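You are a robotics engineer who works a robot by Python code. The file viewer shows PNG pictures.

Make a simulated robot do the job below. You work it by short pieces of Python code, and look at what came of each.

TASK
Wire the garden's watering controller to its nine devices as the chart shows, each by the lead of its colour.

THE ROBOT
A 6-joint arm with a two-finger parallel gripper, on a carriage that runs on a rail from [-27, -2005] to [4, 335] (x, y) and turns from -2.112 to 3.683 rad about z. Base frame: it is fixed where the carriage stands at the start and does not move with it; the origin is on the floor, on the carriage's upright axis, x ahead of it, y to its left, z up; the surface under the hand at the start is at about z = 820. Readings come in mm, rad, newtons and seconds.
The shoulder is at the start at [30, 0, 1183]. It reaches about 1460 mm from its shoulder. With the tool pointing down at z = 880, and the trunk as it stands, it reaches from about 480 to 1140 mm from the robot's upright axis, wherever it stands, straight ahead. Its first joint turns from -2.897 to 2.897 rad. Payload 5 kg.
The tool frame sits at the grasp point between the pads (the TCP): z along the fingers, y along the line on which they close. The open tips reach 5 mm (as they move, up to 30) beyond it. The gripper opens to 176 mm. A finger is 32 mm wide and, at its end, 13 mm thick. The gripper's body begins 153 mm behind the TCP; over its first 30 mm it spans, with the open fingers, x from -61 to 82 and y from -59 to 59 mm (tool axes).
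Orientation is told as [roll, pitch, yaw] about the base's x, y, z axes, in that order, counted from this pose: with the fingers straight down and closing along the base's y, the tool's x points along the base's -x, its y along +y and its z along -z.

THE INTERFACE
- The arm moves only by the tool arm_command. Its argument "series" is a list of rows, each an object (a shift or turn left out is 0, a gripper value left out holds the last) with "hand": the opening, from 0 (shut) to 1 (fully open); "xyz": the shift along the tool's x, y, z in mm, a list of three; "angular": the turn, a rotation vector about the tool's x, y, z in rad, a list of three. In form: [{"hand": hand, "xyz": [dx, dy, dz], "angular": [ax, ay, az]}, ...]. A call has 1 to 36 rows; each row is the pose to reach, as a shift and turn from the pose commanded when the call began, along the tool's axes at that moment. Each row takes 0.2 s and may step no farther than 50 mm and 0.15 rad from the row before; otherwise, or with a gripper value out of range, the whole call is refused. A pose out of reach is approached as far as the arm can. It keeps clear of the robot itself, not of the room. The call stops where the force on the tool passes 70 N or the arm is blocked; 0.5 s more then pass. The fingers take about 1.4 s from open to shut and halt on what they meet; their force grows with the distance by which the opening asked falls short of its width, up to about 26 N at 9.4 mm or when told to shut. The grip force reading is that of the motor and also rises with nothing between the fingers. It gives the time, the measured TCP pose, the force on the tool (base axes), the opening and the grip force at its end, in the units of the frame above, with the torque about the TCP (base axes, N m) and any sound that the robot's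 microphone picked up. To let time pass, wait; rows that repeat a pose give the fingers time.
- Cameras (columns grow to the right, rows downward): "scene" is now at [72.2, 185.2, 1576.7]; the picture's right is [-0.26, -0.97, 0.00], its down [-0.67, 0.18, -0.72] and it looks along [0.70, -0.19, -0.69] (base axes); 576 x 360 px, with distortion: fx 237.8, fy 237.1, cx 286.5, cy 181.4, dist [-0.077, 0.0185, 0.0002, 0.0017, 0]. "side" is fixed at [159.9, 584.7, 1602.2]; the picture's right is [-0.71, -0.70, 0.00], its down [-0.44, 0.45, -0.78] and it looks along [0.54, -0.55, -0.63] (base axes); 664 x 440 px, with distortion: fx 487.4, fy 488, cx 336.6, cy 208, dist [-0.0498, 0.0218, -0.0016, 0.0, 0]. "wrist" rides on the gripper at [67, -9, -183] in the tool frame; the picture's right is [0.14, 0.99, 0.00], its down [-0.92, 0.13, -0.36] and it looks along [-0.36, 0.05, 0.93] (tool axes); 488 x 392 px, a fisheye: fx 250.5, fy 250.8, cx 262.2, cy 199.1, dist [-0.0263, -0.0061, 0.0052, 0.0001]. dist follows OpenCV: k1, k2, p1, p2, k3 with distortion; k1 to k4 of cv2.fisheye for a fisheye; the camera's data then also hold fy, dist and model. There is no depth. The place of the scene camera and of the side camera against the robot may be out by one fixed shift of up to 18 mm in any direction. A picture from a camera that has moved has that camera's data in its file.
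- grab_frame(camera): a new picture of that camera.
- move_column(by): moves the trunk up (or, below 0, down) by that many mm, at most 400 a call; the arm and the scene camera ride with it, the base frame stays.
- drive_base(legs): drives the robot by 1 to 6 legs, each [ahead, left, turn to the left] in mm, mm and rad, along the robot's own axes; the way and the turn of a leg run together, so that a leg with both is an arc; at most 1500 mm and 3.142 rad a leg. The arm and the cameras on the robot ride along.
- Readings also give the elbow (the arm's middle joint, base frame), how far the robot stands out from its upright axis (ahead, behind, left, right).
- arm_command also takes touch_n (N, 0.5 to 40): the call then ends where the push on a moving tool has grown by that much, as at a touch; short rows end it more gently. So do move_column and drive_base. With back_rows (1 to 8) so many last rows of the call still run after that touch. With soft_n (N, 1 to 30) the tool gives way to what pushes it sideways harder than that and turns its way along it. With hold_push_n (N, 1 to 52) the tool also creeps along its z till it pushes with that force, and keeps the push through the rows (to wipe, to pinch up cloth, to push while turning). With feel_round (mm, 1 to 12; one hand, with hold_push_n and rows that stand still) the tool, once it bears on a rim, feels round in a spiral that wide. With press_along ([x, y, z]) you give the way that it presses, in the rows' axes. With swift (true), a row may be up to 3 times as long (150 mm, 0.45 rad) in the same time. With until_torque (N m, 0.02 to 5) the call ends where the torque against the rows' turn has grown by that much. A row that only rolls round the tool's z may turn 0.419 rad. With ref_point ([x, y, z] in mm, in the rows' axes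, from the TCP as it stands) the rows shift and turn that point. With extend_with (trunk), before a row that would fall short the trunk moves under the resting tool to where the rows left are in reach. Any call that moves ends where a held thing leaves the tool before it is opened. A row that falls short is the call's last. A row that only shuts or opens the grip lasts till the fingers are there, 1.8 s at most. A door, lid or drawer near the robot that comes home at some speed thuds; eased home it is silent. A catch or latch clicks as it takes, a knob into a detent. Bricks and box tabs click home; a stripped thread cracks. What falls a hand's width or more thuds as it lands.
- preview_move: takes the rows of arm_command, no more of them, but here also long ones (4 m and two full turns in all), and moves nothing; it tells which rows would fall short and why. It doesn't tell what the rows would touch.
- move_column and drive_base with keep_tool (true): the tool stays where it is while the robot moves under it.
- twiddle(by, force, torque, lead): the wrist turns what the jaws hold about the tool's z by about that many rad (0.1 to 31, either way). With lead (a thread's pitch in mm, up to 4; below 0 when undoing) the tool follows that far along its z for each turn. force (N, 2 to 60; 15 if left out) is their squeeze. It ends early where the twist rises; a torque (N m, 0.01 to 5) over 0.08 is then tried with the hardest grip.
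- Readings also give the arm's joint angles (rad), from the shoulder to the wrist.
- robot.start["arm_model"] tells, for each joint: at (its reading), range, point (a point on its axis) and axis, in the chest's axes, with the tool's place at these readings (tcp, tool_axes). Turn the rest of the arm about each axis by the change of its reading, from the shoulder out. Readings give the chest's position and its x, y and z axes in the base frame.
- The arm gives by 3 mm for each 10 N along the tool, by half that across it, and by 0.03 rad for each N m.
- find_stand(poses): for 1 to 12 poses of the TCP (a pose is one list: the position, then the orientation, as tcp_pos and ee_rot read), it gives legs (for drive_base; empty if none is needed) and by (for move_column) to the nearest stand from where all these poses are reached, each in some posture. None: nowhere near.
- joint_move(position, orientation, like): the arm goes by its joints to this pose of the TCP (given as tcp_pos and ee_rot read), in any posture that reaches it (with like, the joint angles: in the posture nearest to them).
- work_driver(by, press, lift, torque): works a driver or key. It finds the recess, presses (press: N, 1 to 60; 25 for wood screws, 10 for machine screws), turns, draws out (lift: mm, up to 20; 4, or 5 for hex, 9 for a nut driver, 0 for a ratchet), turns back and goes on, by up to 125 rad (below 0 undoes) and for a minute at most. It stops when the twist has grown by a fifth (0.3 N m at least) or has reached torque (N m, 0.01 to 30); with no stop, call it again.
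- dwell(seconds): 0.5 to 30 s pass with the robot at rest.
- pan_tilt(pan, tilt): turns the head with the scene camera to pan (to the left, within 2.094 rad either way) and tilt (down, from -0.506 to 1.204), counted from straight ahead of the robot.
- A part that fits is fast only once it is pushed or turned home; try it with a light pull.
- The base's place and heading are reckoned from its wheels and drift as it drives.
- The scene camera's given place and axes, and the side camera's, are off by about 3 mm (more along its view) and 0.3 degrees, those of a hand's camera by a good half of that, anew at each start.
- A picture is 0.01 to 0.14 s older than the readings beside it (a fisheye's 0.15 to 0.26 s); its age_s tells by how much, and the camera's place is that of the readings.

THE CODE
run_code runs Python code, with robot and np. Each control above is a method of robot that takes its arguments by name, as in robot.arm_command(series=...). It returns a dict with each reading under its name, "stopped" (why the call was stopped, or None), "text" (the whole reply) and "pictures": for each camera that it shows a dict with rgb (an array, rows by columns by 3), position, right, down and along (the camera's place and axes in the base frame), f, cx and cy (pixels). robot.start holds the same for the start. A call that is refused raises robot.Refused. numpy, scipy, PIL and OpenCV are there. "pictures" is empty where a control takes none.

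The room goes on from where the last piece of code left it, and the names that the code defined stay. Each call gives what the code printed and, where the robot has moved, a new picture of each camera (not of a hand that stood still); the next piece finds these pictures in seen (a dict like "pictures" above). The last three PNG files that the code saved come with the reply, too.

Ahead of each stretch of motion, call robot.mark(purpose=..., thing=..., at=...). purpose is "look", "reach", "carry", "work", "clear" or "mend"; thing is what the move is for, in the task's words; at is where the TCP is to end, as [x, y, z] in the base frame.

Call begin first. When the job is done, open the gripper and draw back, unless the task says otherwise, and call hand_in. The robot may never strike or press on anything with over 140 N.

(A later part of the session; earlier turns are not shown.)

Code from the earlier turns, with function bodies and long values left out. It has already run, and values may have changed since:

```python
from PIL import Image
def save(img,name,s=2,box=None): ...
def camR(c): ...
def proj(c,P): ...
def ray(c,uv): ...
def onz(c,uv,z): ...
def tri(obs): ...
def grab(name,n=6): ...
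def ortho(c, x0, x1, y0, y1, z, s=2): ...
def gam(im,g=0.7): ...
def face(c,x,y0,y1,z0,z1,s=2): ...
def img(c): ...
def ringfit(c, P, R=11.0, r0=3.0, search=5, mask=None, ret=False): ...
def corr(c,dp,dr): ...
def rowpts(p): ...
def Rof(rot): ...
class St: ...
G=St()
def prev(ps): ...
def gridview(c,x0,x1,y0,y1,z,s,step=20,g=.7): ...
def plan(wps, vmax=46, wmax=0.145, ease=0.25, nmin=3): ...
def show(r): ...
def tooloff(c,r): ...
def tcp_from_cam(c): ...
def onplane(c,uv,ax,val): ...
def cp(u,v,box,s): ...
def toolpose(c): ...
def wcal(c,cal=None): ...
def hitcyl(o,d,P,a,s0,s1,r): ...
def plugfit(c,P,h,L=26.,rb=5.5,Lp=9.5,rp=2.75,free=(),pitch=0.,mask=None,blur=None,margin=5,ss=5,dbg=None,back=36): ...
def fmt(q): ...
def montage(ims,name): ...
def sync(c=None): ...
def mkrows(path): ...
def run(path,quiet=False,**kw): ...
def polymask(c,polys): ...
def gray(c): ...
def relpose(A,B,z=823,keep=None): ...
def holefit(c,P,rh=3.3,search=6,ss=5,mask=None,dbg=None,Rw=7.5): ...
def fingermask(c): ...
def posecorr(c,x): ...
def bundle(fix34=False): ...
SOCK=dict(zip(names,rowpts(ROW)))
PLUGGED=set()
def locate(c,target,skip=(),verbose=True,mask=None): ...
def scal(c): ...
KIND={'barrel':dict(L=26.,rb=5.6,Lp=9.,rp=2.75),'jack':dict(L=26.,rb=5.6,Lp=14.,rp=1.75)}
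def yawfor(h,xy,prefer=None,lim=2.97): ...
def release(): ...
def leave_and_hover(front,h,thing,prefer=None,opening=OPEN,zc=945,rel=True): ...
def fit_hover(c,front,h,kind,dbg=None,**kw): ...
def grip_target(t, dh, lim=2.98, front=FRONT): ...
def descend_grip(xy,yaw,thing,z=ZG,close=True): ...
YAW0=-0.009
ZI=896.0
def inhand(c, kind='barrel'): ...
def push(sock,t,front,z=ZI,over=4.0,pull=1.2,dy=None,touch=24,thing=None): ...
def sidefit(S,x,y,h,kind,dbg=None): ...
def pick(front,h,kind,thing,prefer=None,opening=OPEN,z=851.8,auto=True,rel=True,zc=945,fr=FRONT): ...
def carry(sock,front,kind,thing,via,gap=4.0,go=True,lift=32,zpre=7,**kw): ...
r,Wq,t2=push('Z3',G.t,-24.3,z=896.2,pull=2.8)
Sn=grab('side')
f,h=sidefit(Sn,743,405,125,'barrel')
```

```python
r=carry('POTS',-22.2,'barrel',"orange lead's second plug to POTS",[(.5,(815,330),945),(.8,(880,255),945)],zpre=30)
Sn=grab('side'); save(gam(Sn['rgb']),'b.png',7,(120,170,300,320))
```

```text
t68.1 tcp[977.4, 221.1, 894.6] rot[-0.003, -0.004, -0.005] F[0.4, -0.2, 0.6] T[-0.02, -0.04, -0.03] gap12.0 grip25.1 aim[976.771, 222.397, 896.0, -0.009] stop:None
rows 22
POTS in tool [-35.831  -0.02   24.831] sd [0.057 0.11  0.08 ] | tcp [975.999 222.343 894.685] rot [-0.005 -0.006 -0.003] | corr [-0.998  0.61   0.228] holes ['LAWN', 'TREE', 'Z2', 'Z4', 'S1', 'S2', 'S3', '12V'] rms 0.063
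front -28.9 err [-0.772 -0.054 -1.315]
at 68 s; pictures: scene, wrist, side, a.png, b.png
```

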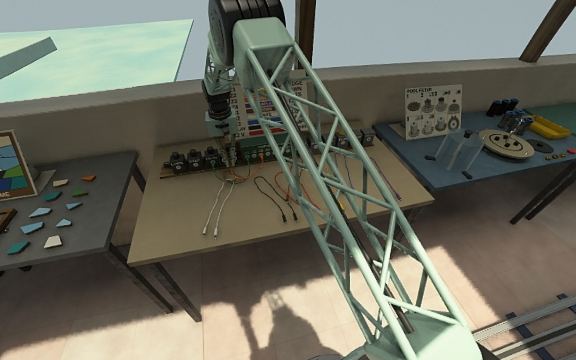

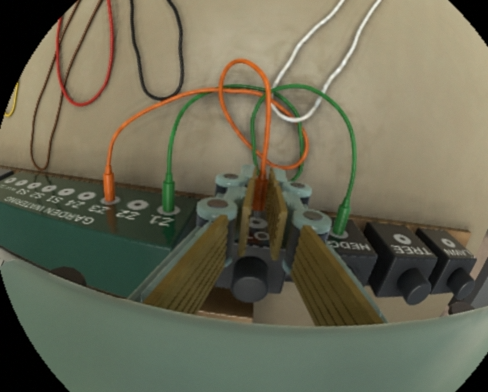

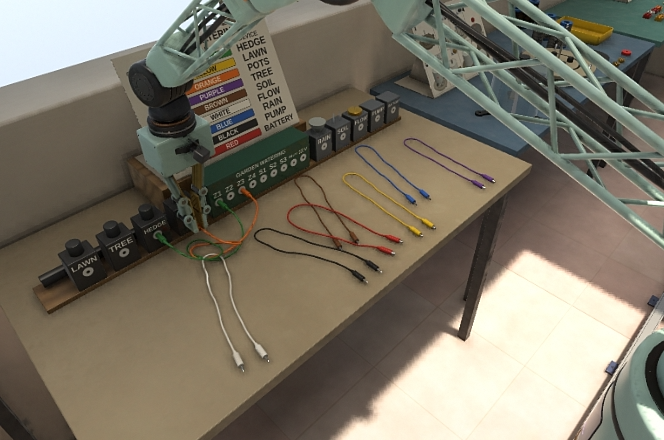

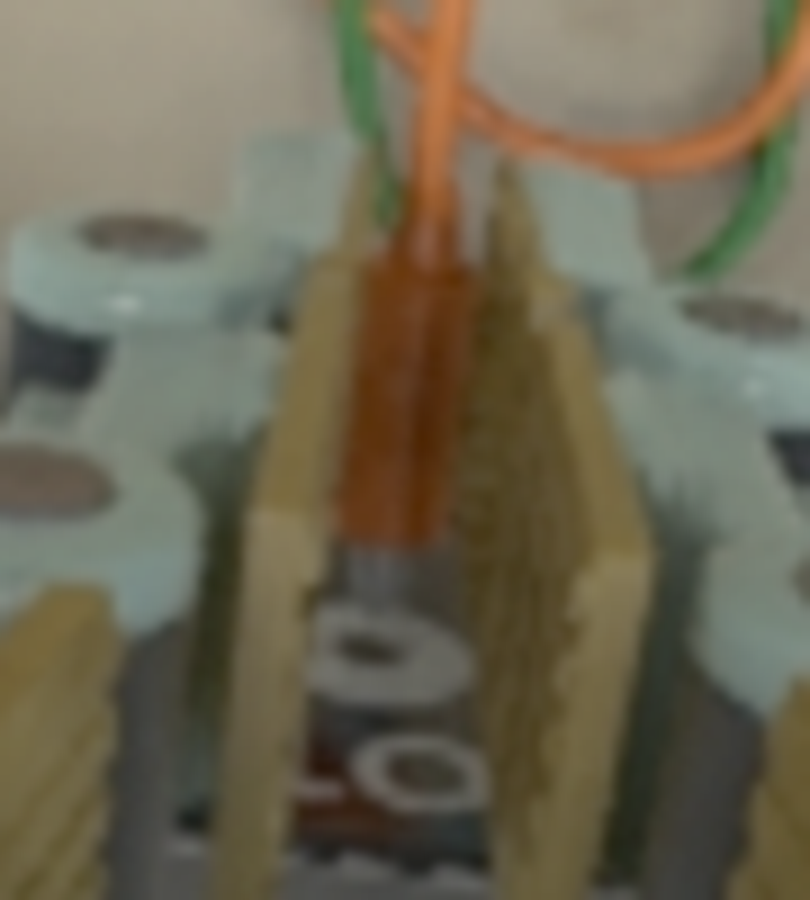

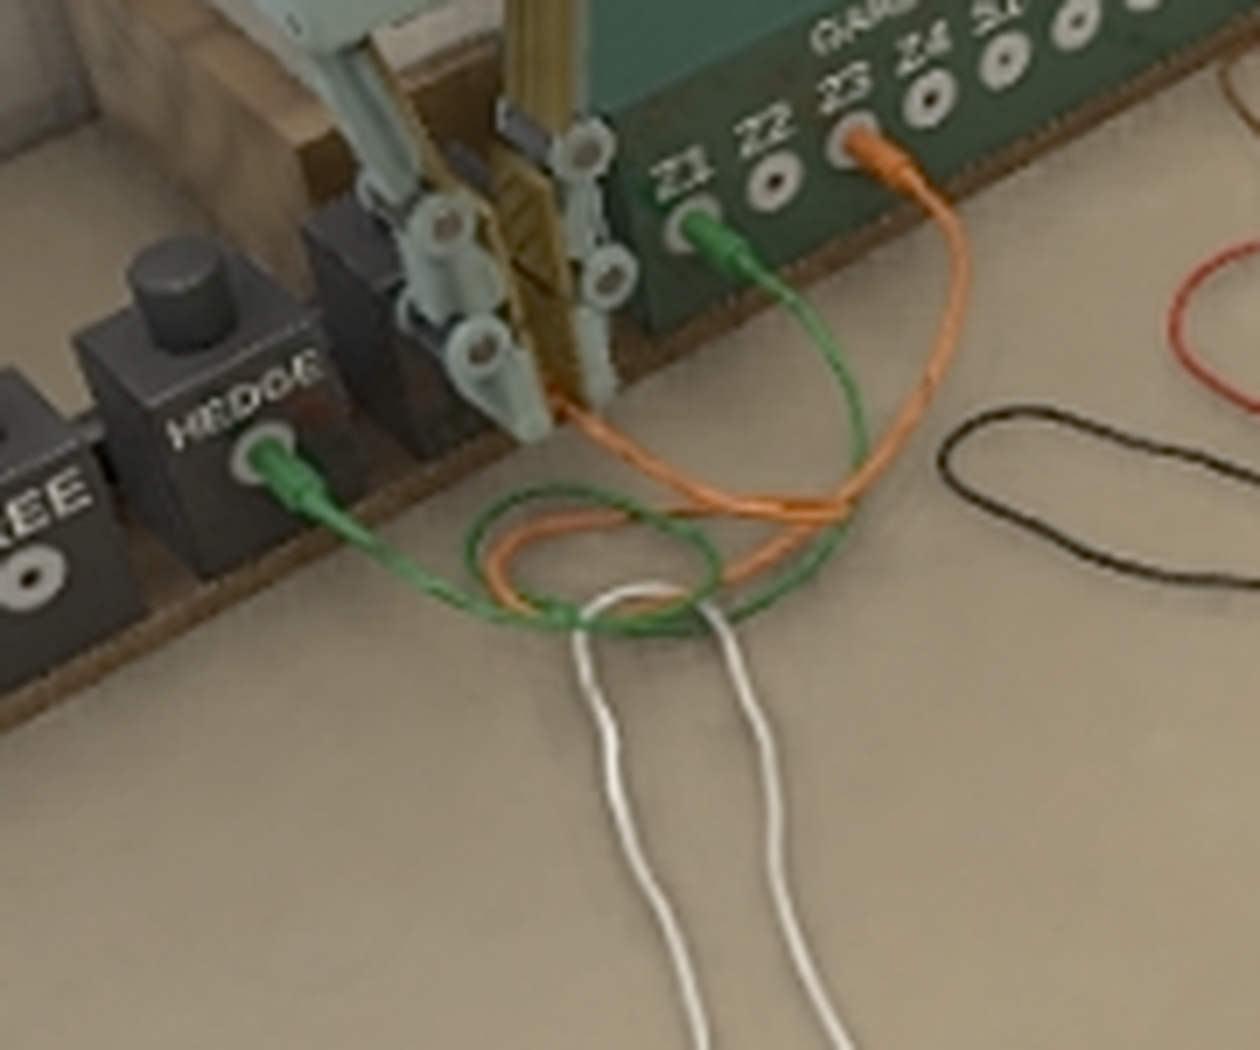

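```python
r,Wq,t2=push('POTS',G.t,-22.2,z=896.7,pull=1.8)
Sn=grab('side')
save(gam(Wq['rgb']),'b.png',6,(100,10,390,250))
```

```text
t70.8 tcp[990.8, 221.7, 895.9] rot[0.003, -0.005, -0.005] F[2.4, 1.5, 2.4] T[0.03, -0.09, 0.04] gap11.6 grip25.5 aim[988.601, 222.27, 896.7, -0.009] stop:None
   ['mean force: [2.5, 1.91, 1.97]', 'heard: snap']
POTS in tool [-22.669   0.117  25.915] sd [0.058 0.112 0.084] | tcp [989.141 222.026 895.834] rot [ 0.    -0.006 -0.003] | corr [-1.781 -0.033 -0.317] holes ['LAWN', 'TREE', 'Z2', 'Z4', 'S1', 'S2', 'S3', '12V'] rms 0.121
front edge -25.9 hole plane -22.7
at 71 s; pictures: scene, wrist, side, b.png
```

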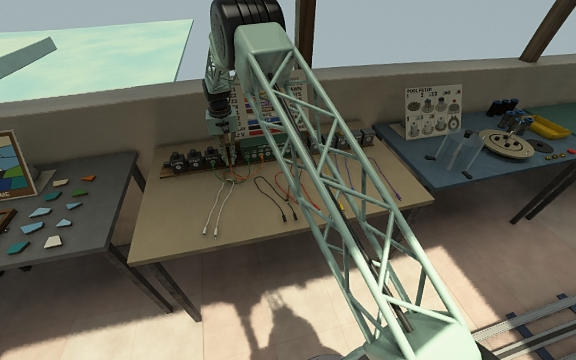

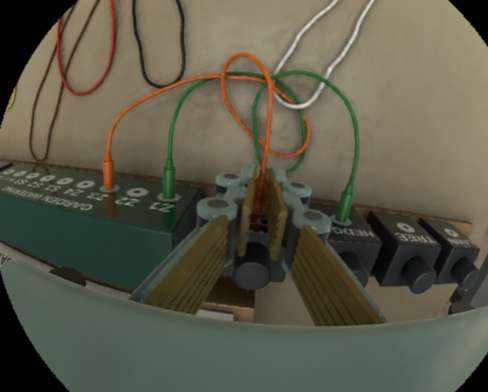

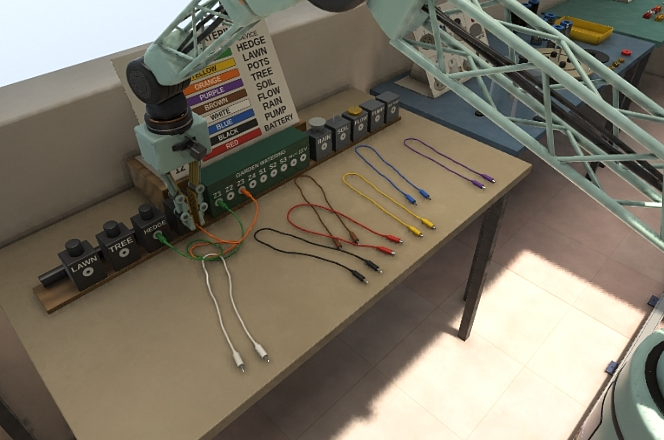

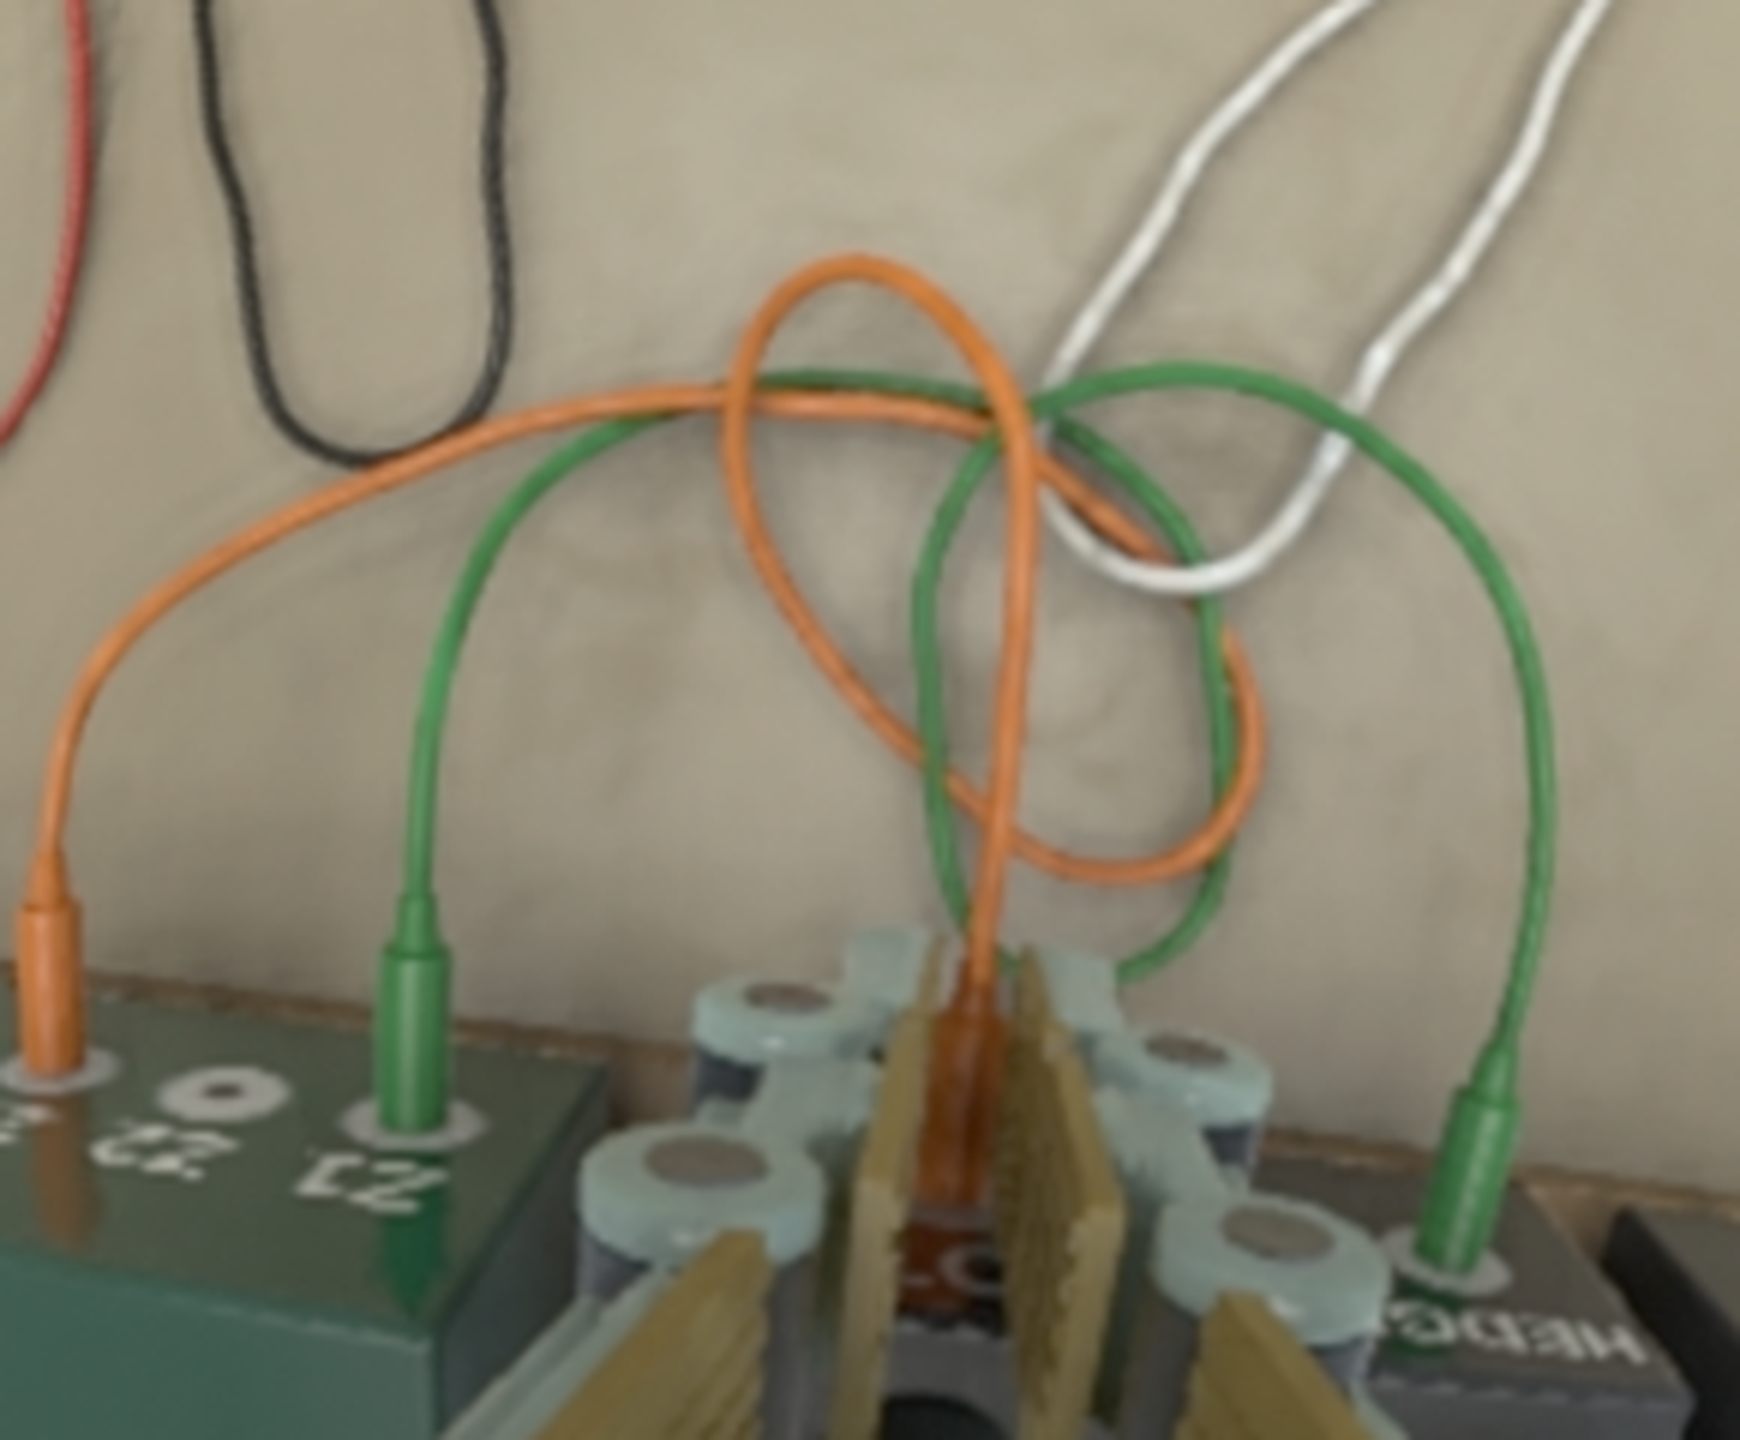

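```python
PLUGGED.add('POTS')
f,h=sidefit(Sn,618,-152,176,'barrel')
r=pick((f[0]+1.5,f[1]),h,'barrel',"yellow lead's first plug",prefer=-1,zc=965,z=851.4,fr=23.5)
```

```text
side fit 622.7 -148.6 172.8 rel 0.37
t78.2 tcp[644.5, -151.1, 884.8] rot[-0.001, 0.001, 3.071] F[0.6, 0.1, -0.9] T[-0.03, -0.02, -0.04] gap27.9 grip0.1 aim[647.003, -151.456, 884.0, -3.211] stop:None
rows 25 yaw -3.211 plug heading 3.015 q7 2.967
front 620.6 -149.5 h 3.019 rel 0.29 in tool [-23.326  -0.242  60.691] dh -0.054 tcp(cam) [ 643.789 -151.445  885.213]
shift [ 0.106 -0.669] turn -0.01 left over -0.044
t80.3 tcp[644.9, -151.2, 850.3] rot[0.003, 0.001, 3.066] F[0.1, 0.1, 0.2] T[0.0, 0.01, 0.02] gap12.1 grip25.2 aim[647.108, -152.125, 851.4, -3.221] stop:None
front edge in hand -23.4 z cam 850.5416846011149
at 80 s; pictures: scene, wrist, side, a.png
```

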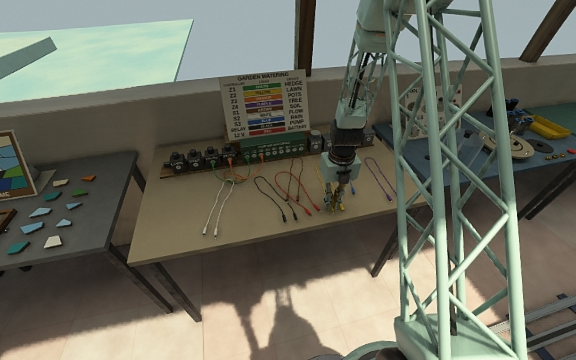

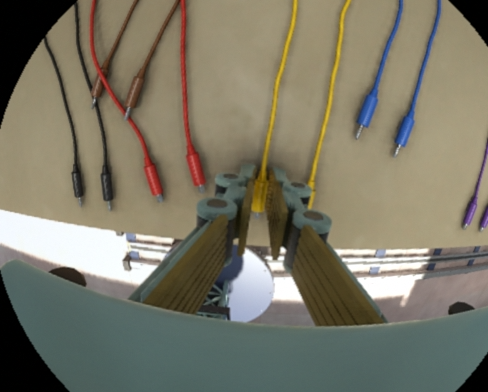

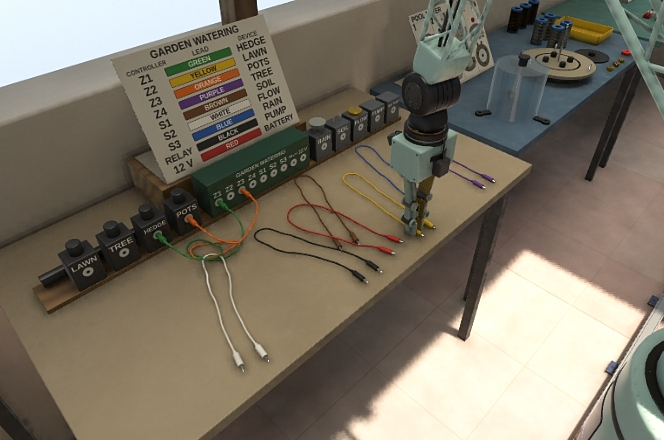

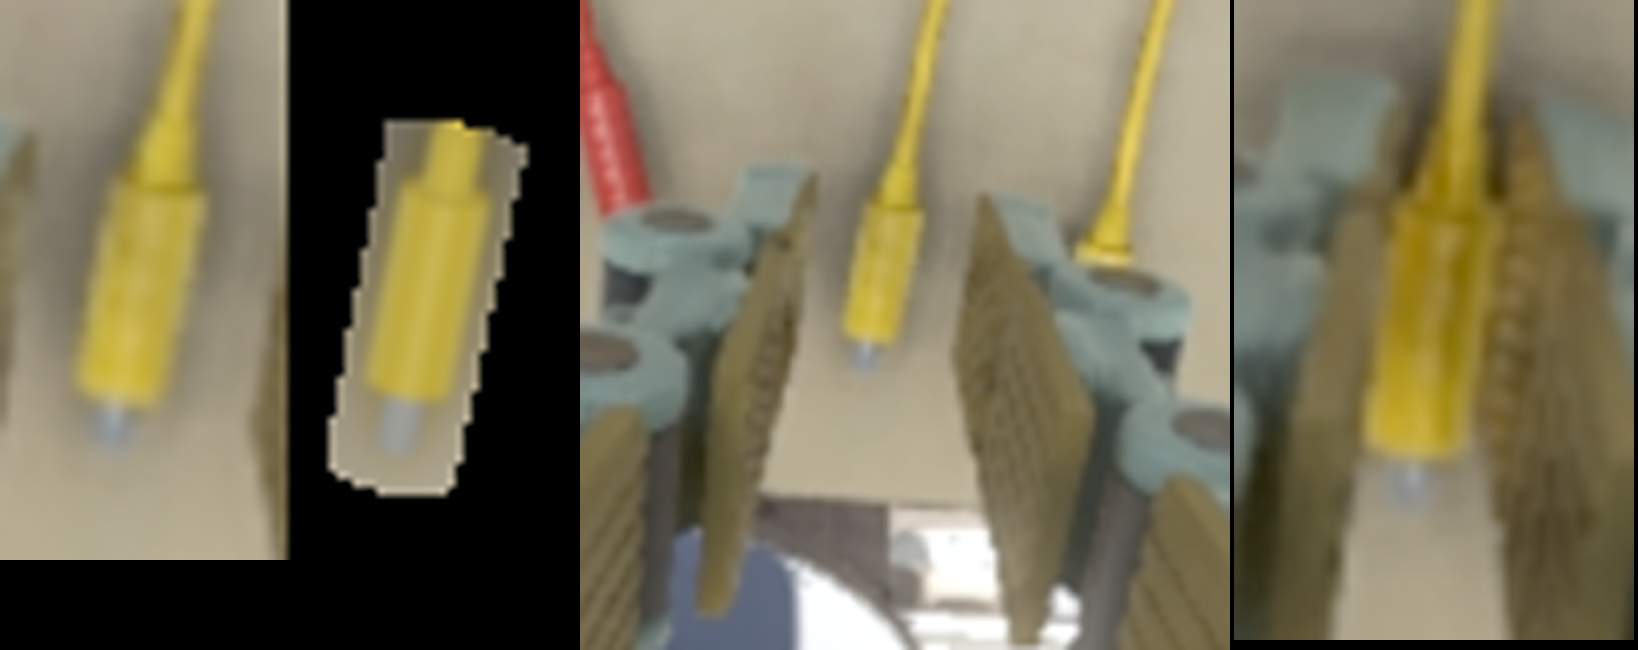

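```python
r=carry('Z2',G.fr,'barrel',"yellow lead's first plug to Z2",[(.3,(710,-152),975),(.68,(810,-75),1010),(.9,(890,60),965)],zpre=30)
Sn=grab('side'); save(gam(Sn['rgb']),'b.png',4,(150,120,480,330))
```

```text
t86.5 tcp[973.0, 104.5, 893.7] rot[-0.003, -0.003, -0.014] F[-0.7, -0.5, -0.1] T[-0.02, 0.03, -0.01] gap12.1 grip25.7 aim[974.226, 104.415, 896.0, -0.009] stop:None
rows 29
Z2 in tool [-38.594   0.27   25.203] sd [0.069 0.087 0.107] | tcp [971.948 104.351 895.136] rot [-0.003 -0.003 -0.012] | corr [-3.278 -0.355  1.129] holes ['TREE', 'Z4', 'S1', 'S2', 'S3', 'RELAY', '12V', 'RAIN'] rms 0.041
front -23.4 err [-2.278 -0.064 -0.864]
at 86 s; pictures: scene, wrist, side, a.png, b.png
```

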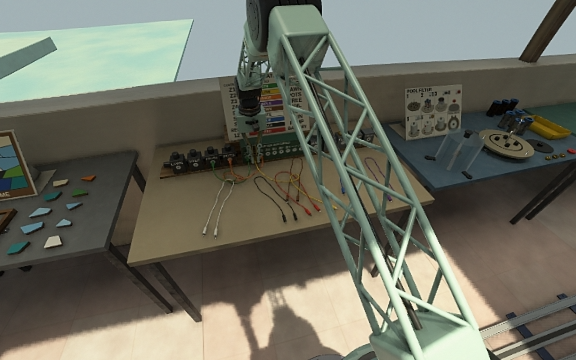

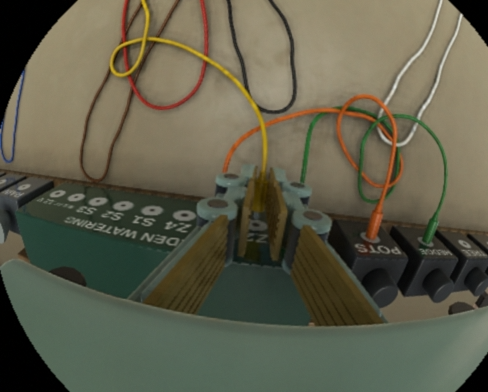

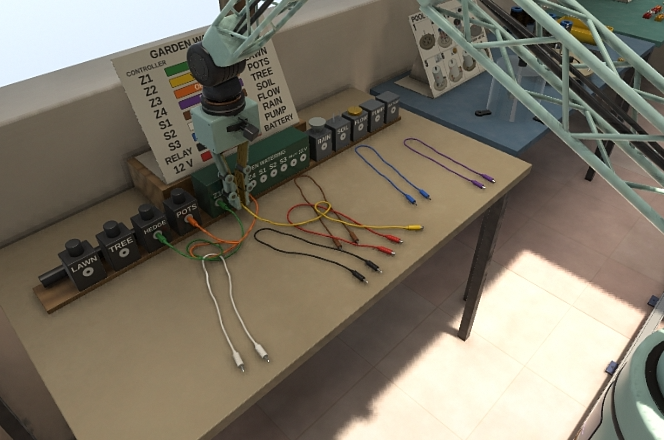

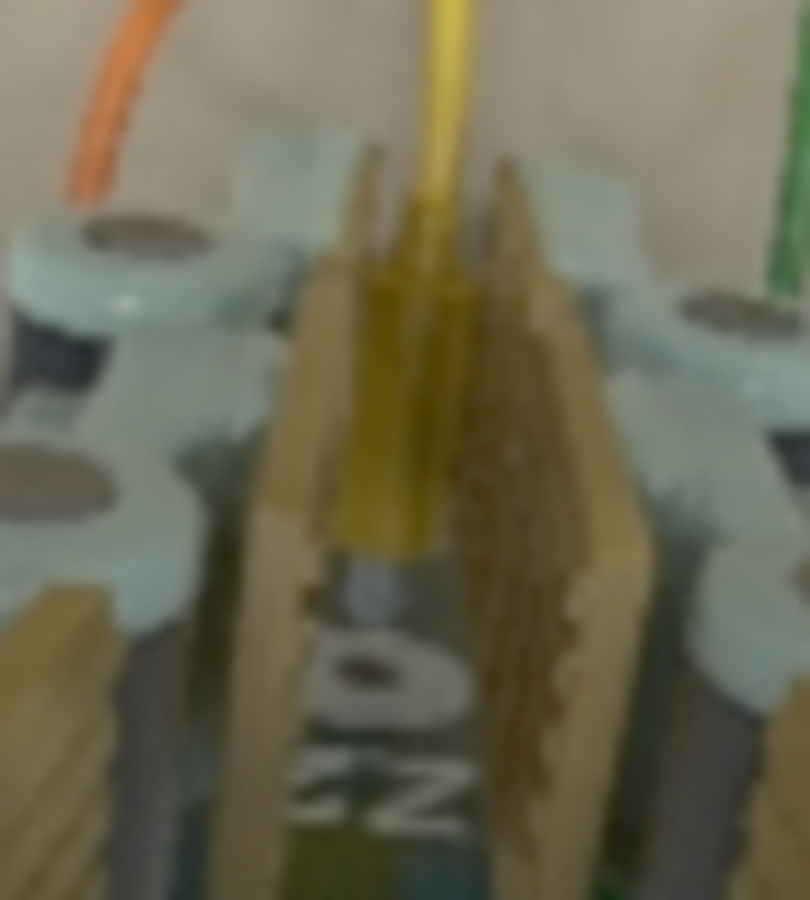

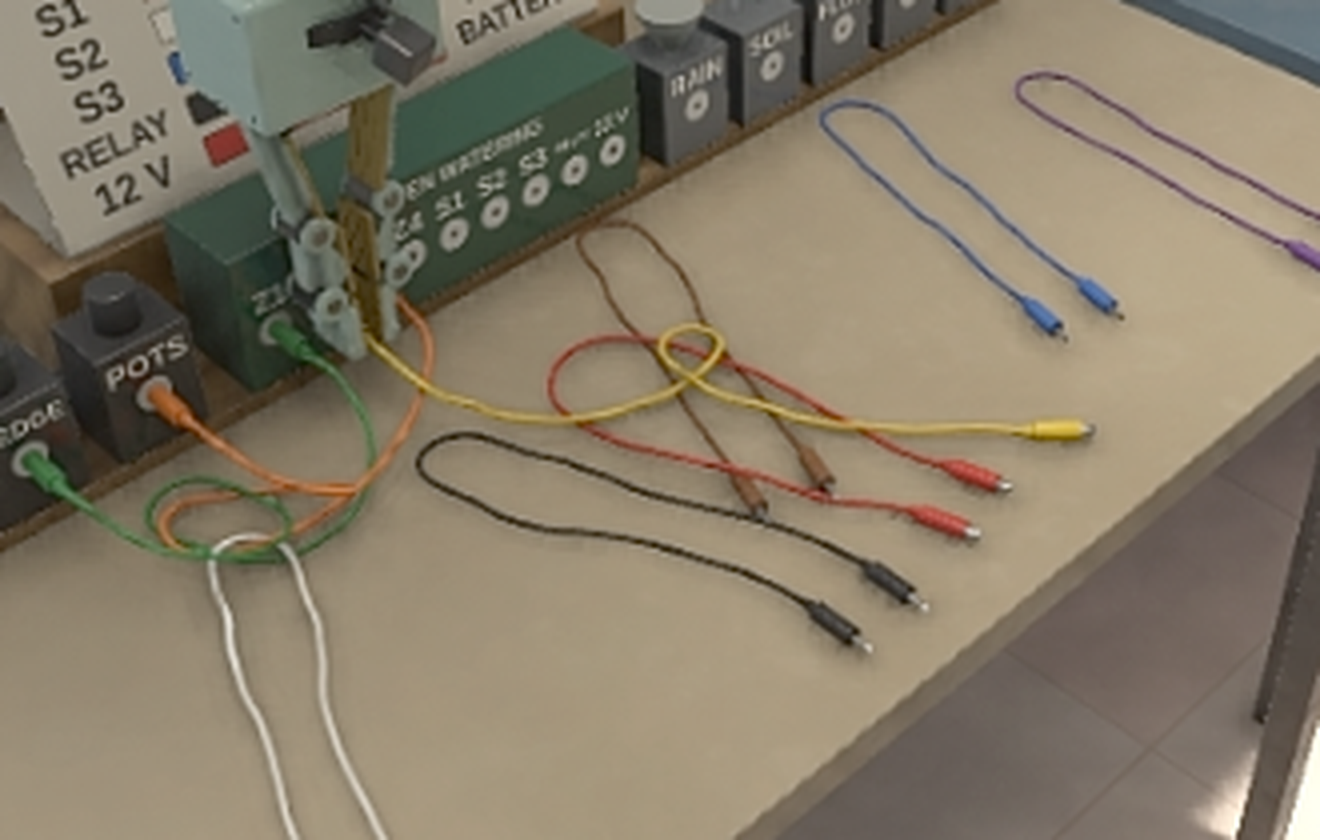

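```python
def push(sock,t,front,z=896.3,over=4.8,pull=0.5,dy=None,touch=24,thing=None):
    n=np.array([np.cos(YAW0),np.sin(YAW0),0]); l=np.array([-n[1],n[0],0])
    dy=t[1] if dy is None else dy
    base=G.p+dy*l; base[2]=z; D=(SOCK[sock]-base)@n+front-.3      # commanded way to the seated place
    k=max(2,int(np.ceil((D+over)/2.5))); ds=list(np.linspace(0,D+over,k+1)[1:])+[D+over,D+1.5,D-pull,D-pull,D-pull]
    robot.mark(purpose='work',thing=thing or f'press the plug home in {sock} and try it with a light pull',at=(base+D*n).tolist())
    r=run([[*(base+d*n),YAW0,0] for d in ds],touch_n=touch)
    c=grab('wrist'); t2,p,e=locate(c,sock,skip=(sock,)); print('front edge',round(front,1),'hole plane',round(t2[0],1))
    if 'snap' in r['text'] and not r['stopped'] and abs(t2[0]-front)<1.3: PLUGGED.add(sock); print('SEATED',sock)
    else: print('CHECK',sock)
    G.Sn=grab('side'); G.Wq=c
    return r,c,t2
r,Wq,t2=push('Z2',G.t,G.fr)
Image.fromarray(gridview(scal(G.Sn),580,1020,-320,200,823.5,2.5,40)).save('a.png')
```

```text
t89.3 tcp[987.0, 103.7, 894.8] rot[-0.003, -0.005, -0.005] F[4.2, -2.3, 1.1] T[-0.03, -0.01, -0.07] gap12.1 grip25.3 aim[986.428, 104.576, 896.3, -0.009] stop:None
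   ['mean force: [5.62, -1.41, -0.28]', 'heard: snap']
Z2 in tool [-23.649  -0.044  26.226] sd [0.069 0.098 0.115] | tcp [986.846 104.518 896.164] rot [-0.003 -0.005 -0.013] | corr [0.052 0.781 0.231] holes ['TREE', 'Z4', 'S1', 'S2', 'S3', 'RELAY', '12V'] rms 0.044
front edge -23.4 hole plane -23.6
SEATED Z2
at 89 s; pictures: scene, wrist, side, a.png
```

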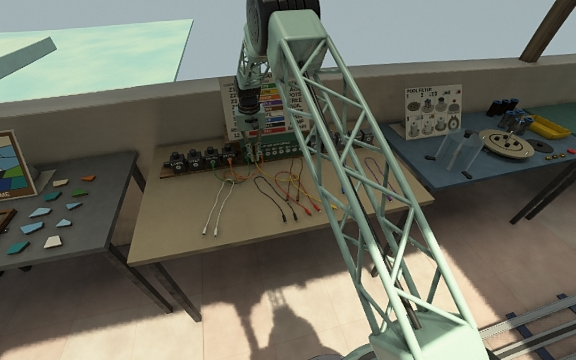

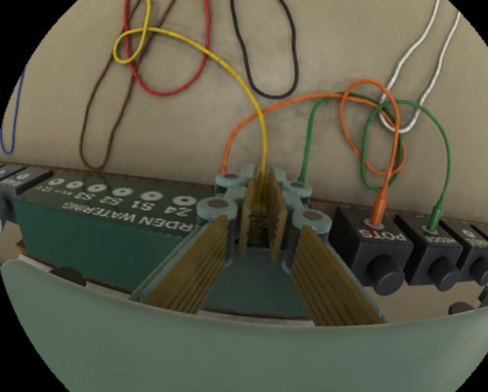

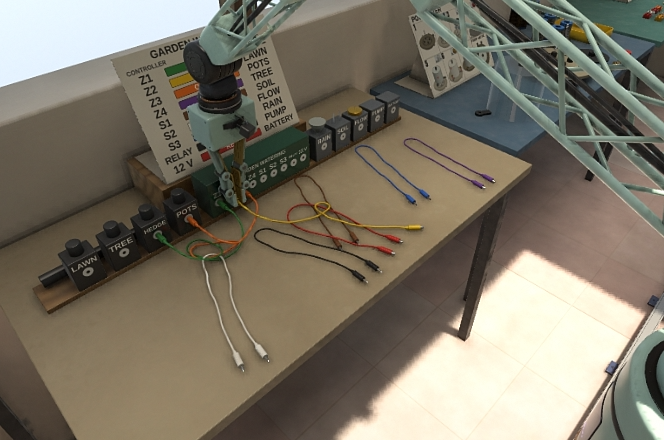

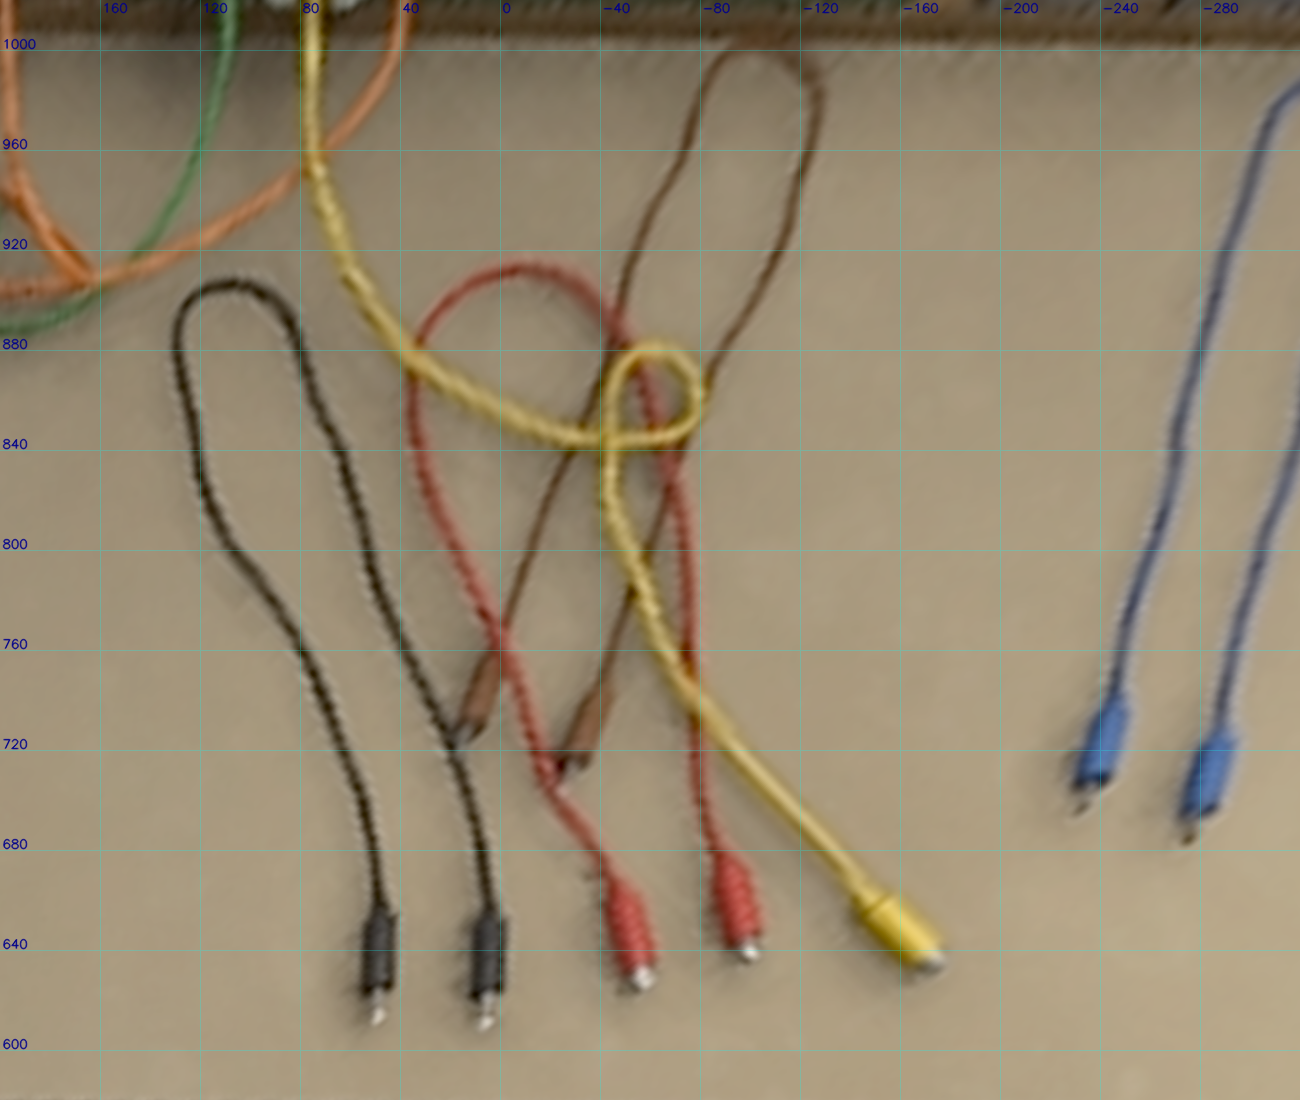

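```python
f,h=sidefit(G.Sn,639,-168,225,'barrel')
r=pick((f[0]+.5,f[1]-1),h,'barrel',"yellow lead's second plug",prefer=-1,zc=965,z=851.2,fr=23.5)
```

```text
side fit 639.4 -168.3 227.1 rel 0.25
t95.3 tcp[654.3, -152.1, 881.5] rot[-0.002, 0.001, -2.316] F[-0.4, -0.4, -0.1] T[0.02, 0.01, -0.01] gap28.0 grip0.0 aim[655.558, -152.437, 884.0, -2.32] stop:None
rows 19 yaw -2.32 plug heading 3.963 q7 2.072
front 637.6 -168.8 h 3.938 rel 0.28 in tool [-24.63   -0.971  57.509] dh -0.029 tcp(cam) [ 654.946 -151.487  882.088]
shift [-0.99  -0.635] turn -0.029 left over 0.0
t97.5 tcp[654.3, -151.9, 848.3] rot[-0.001, -0.001, -2.348] F[-0.8, 0.1, -0.1] T[0.01, 0.02, 0.01] gap11.7 grip25.7 aim[654.568, -153.072, 851.2, -2.349] stop:None
front edge in hand -24.1 z cam 848.4589735689606
at 98 s; pictures: scene, wrist, side, a.png
```

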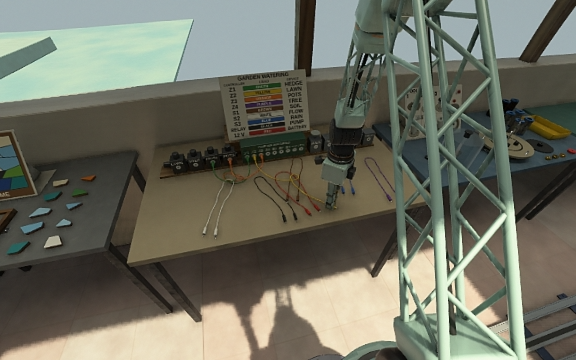

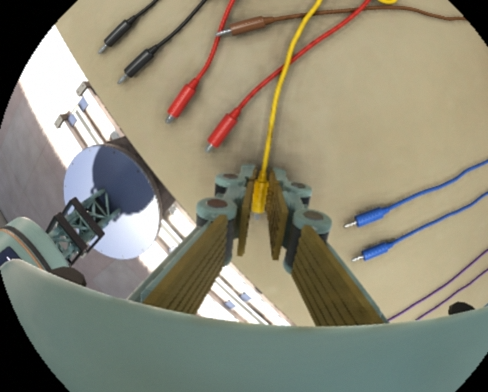

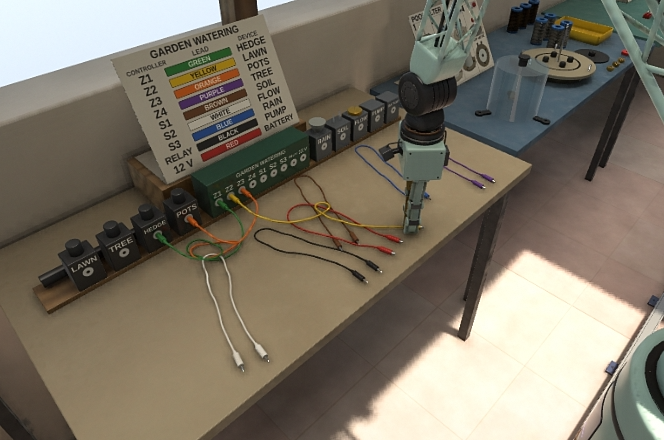

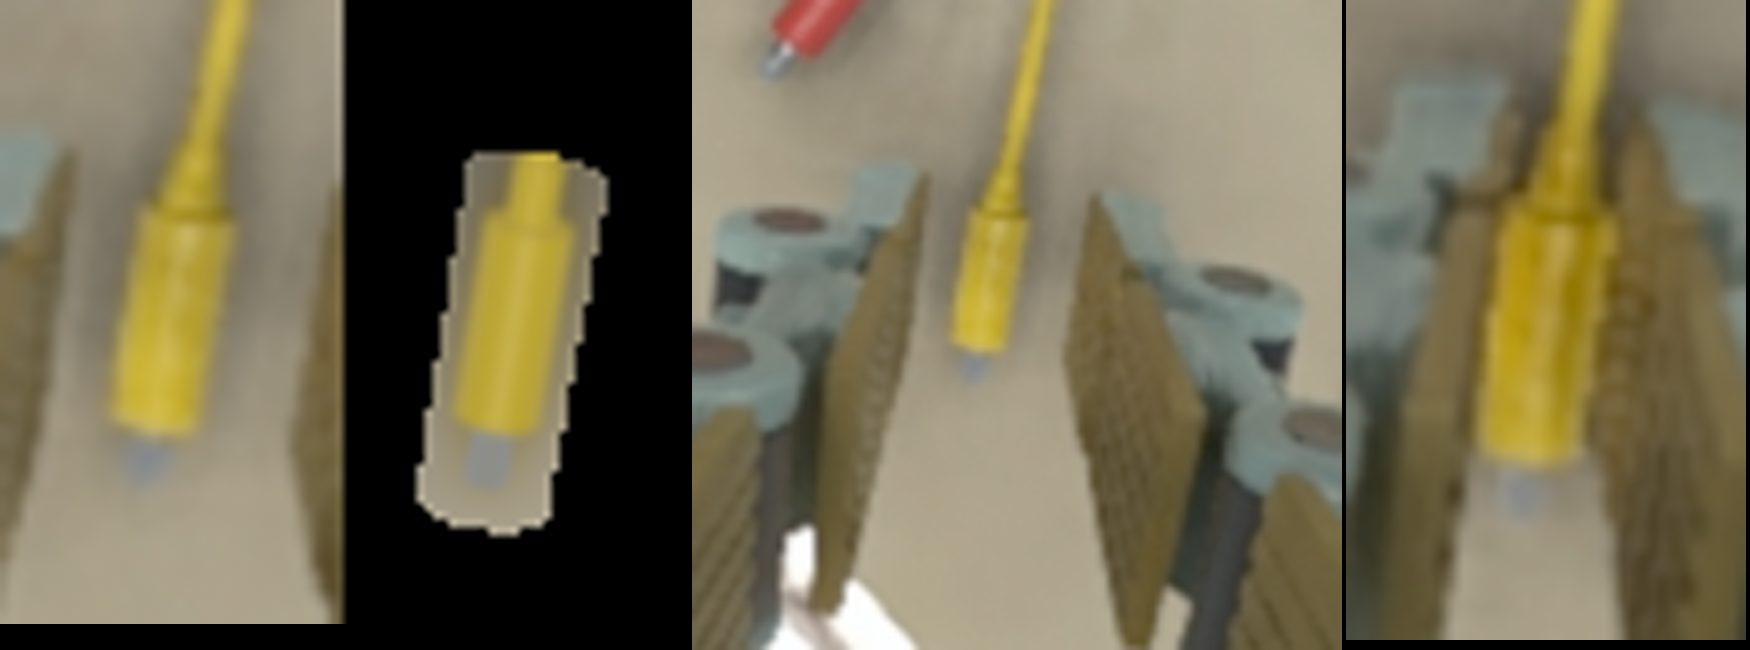

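```python
via=[(.28,(680,-120),1060),(.55,(690,110),1150),(.8,(810,390),1050)]
pp=carry('LAWN',G.fr,'barrel','',via,zpre=25,go=False); print(len(pp),prev(pp[:,:4].tolist()))
r=carry('LAWN',G.fr,'barrel',"yellow lead's second plug to LAWN",via,zpre=25)
Sn=grab('side'); save(gam(Sn['rgb']),'b.png',3,(20,120,480,400))
```

```text
29 every row is in reach
t103.7 tcp[978.2, 461.6, 894.0] rot[0.001, -0.001, -0.009] F[0.2, 0.9, 0.2] T[-0.03, 0.03, 0.01] gap12.0 grip25.5 aim[977.608, 462.398, 896.0, -0.009] stop:None
rows 29
LAWN in tool [-37.406   0.706  22.575] sd [0.645 0.415 1.169] | tcp [977.296 461.64  892.636] rot [ 0.002  0.    -0.009] | corr [-1.318 -0.313 -0.498] holes ['TREE'] rms 0.003
front -24.1 err [-0.311 -0.759 -3.364]
at 105 s; pictures: scene, wrist, side, a.png, b.png
```

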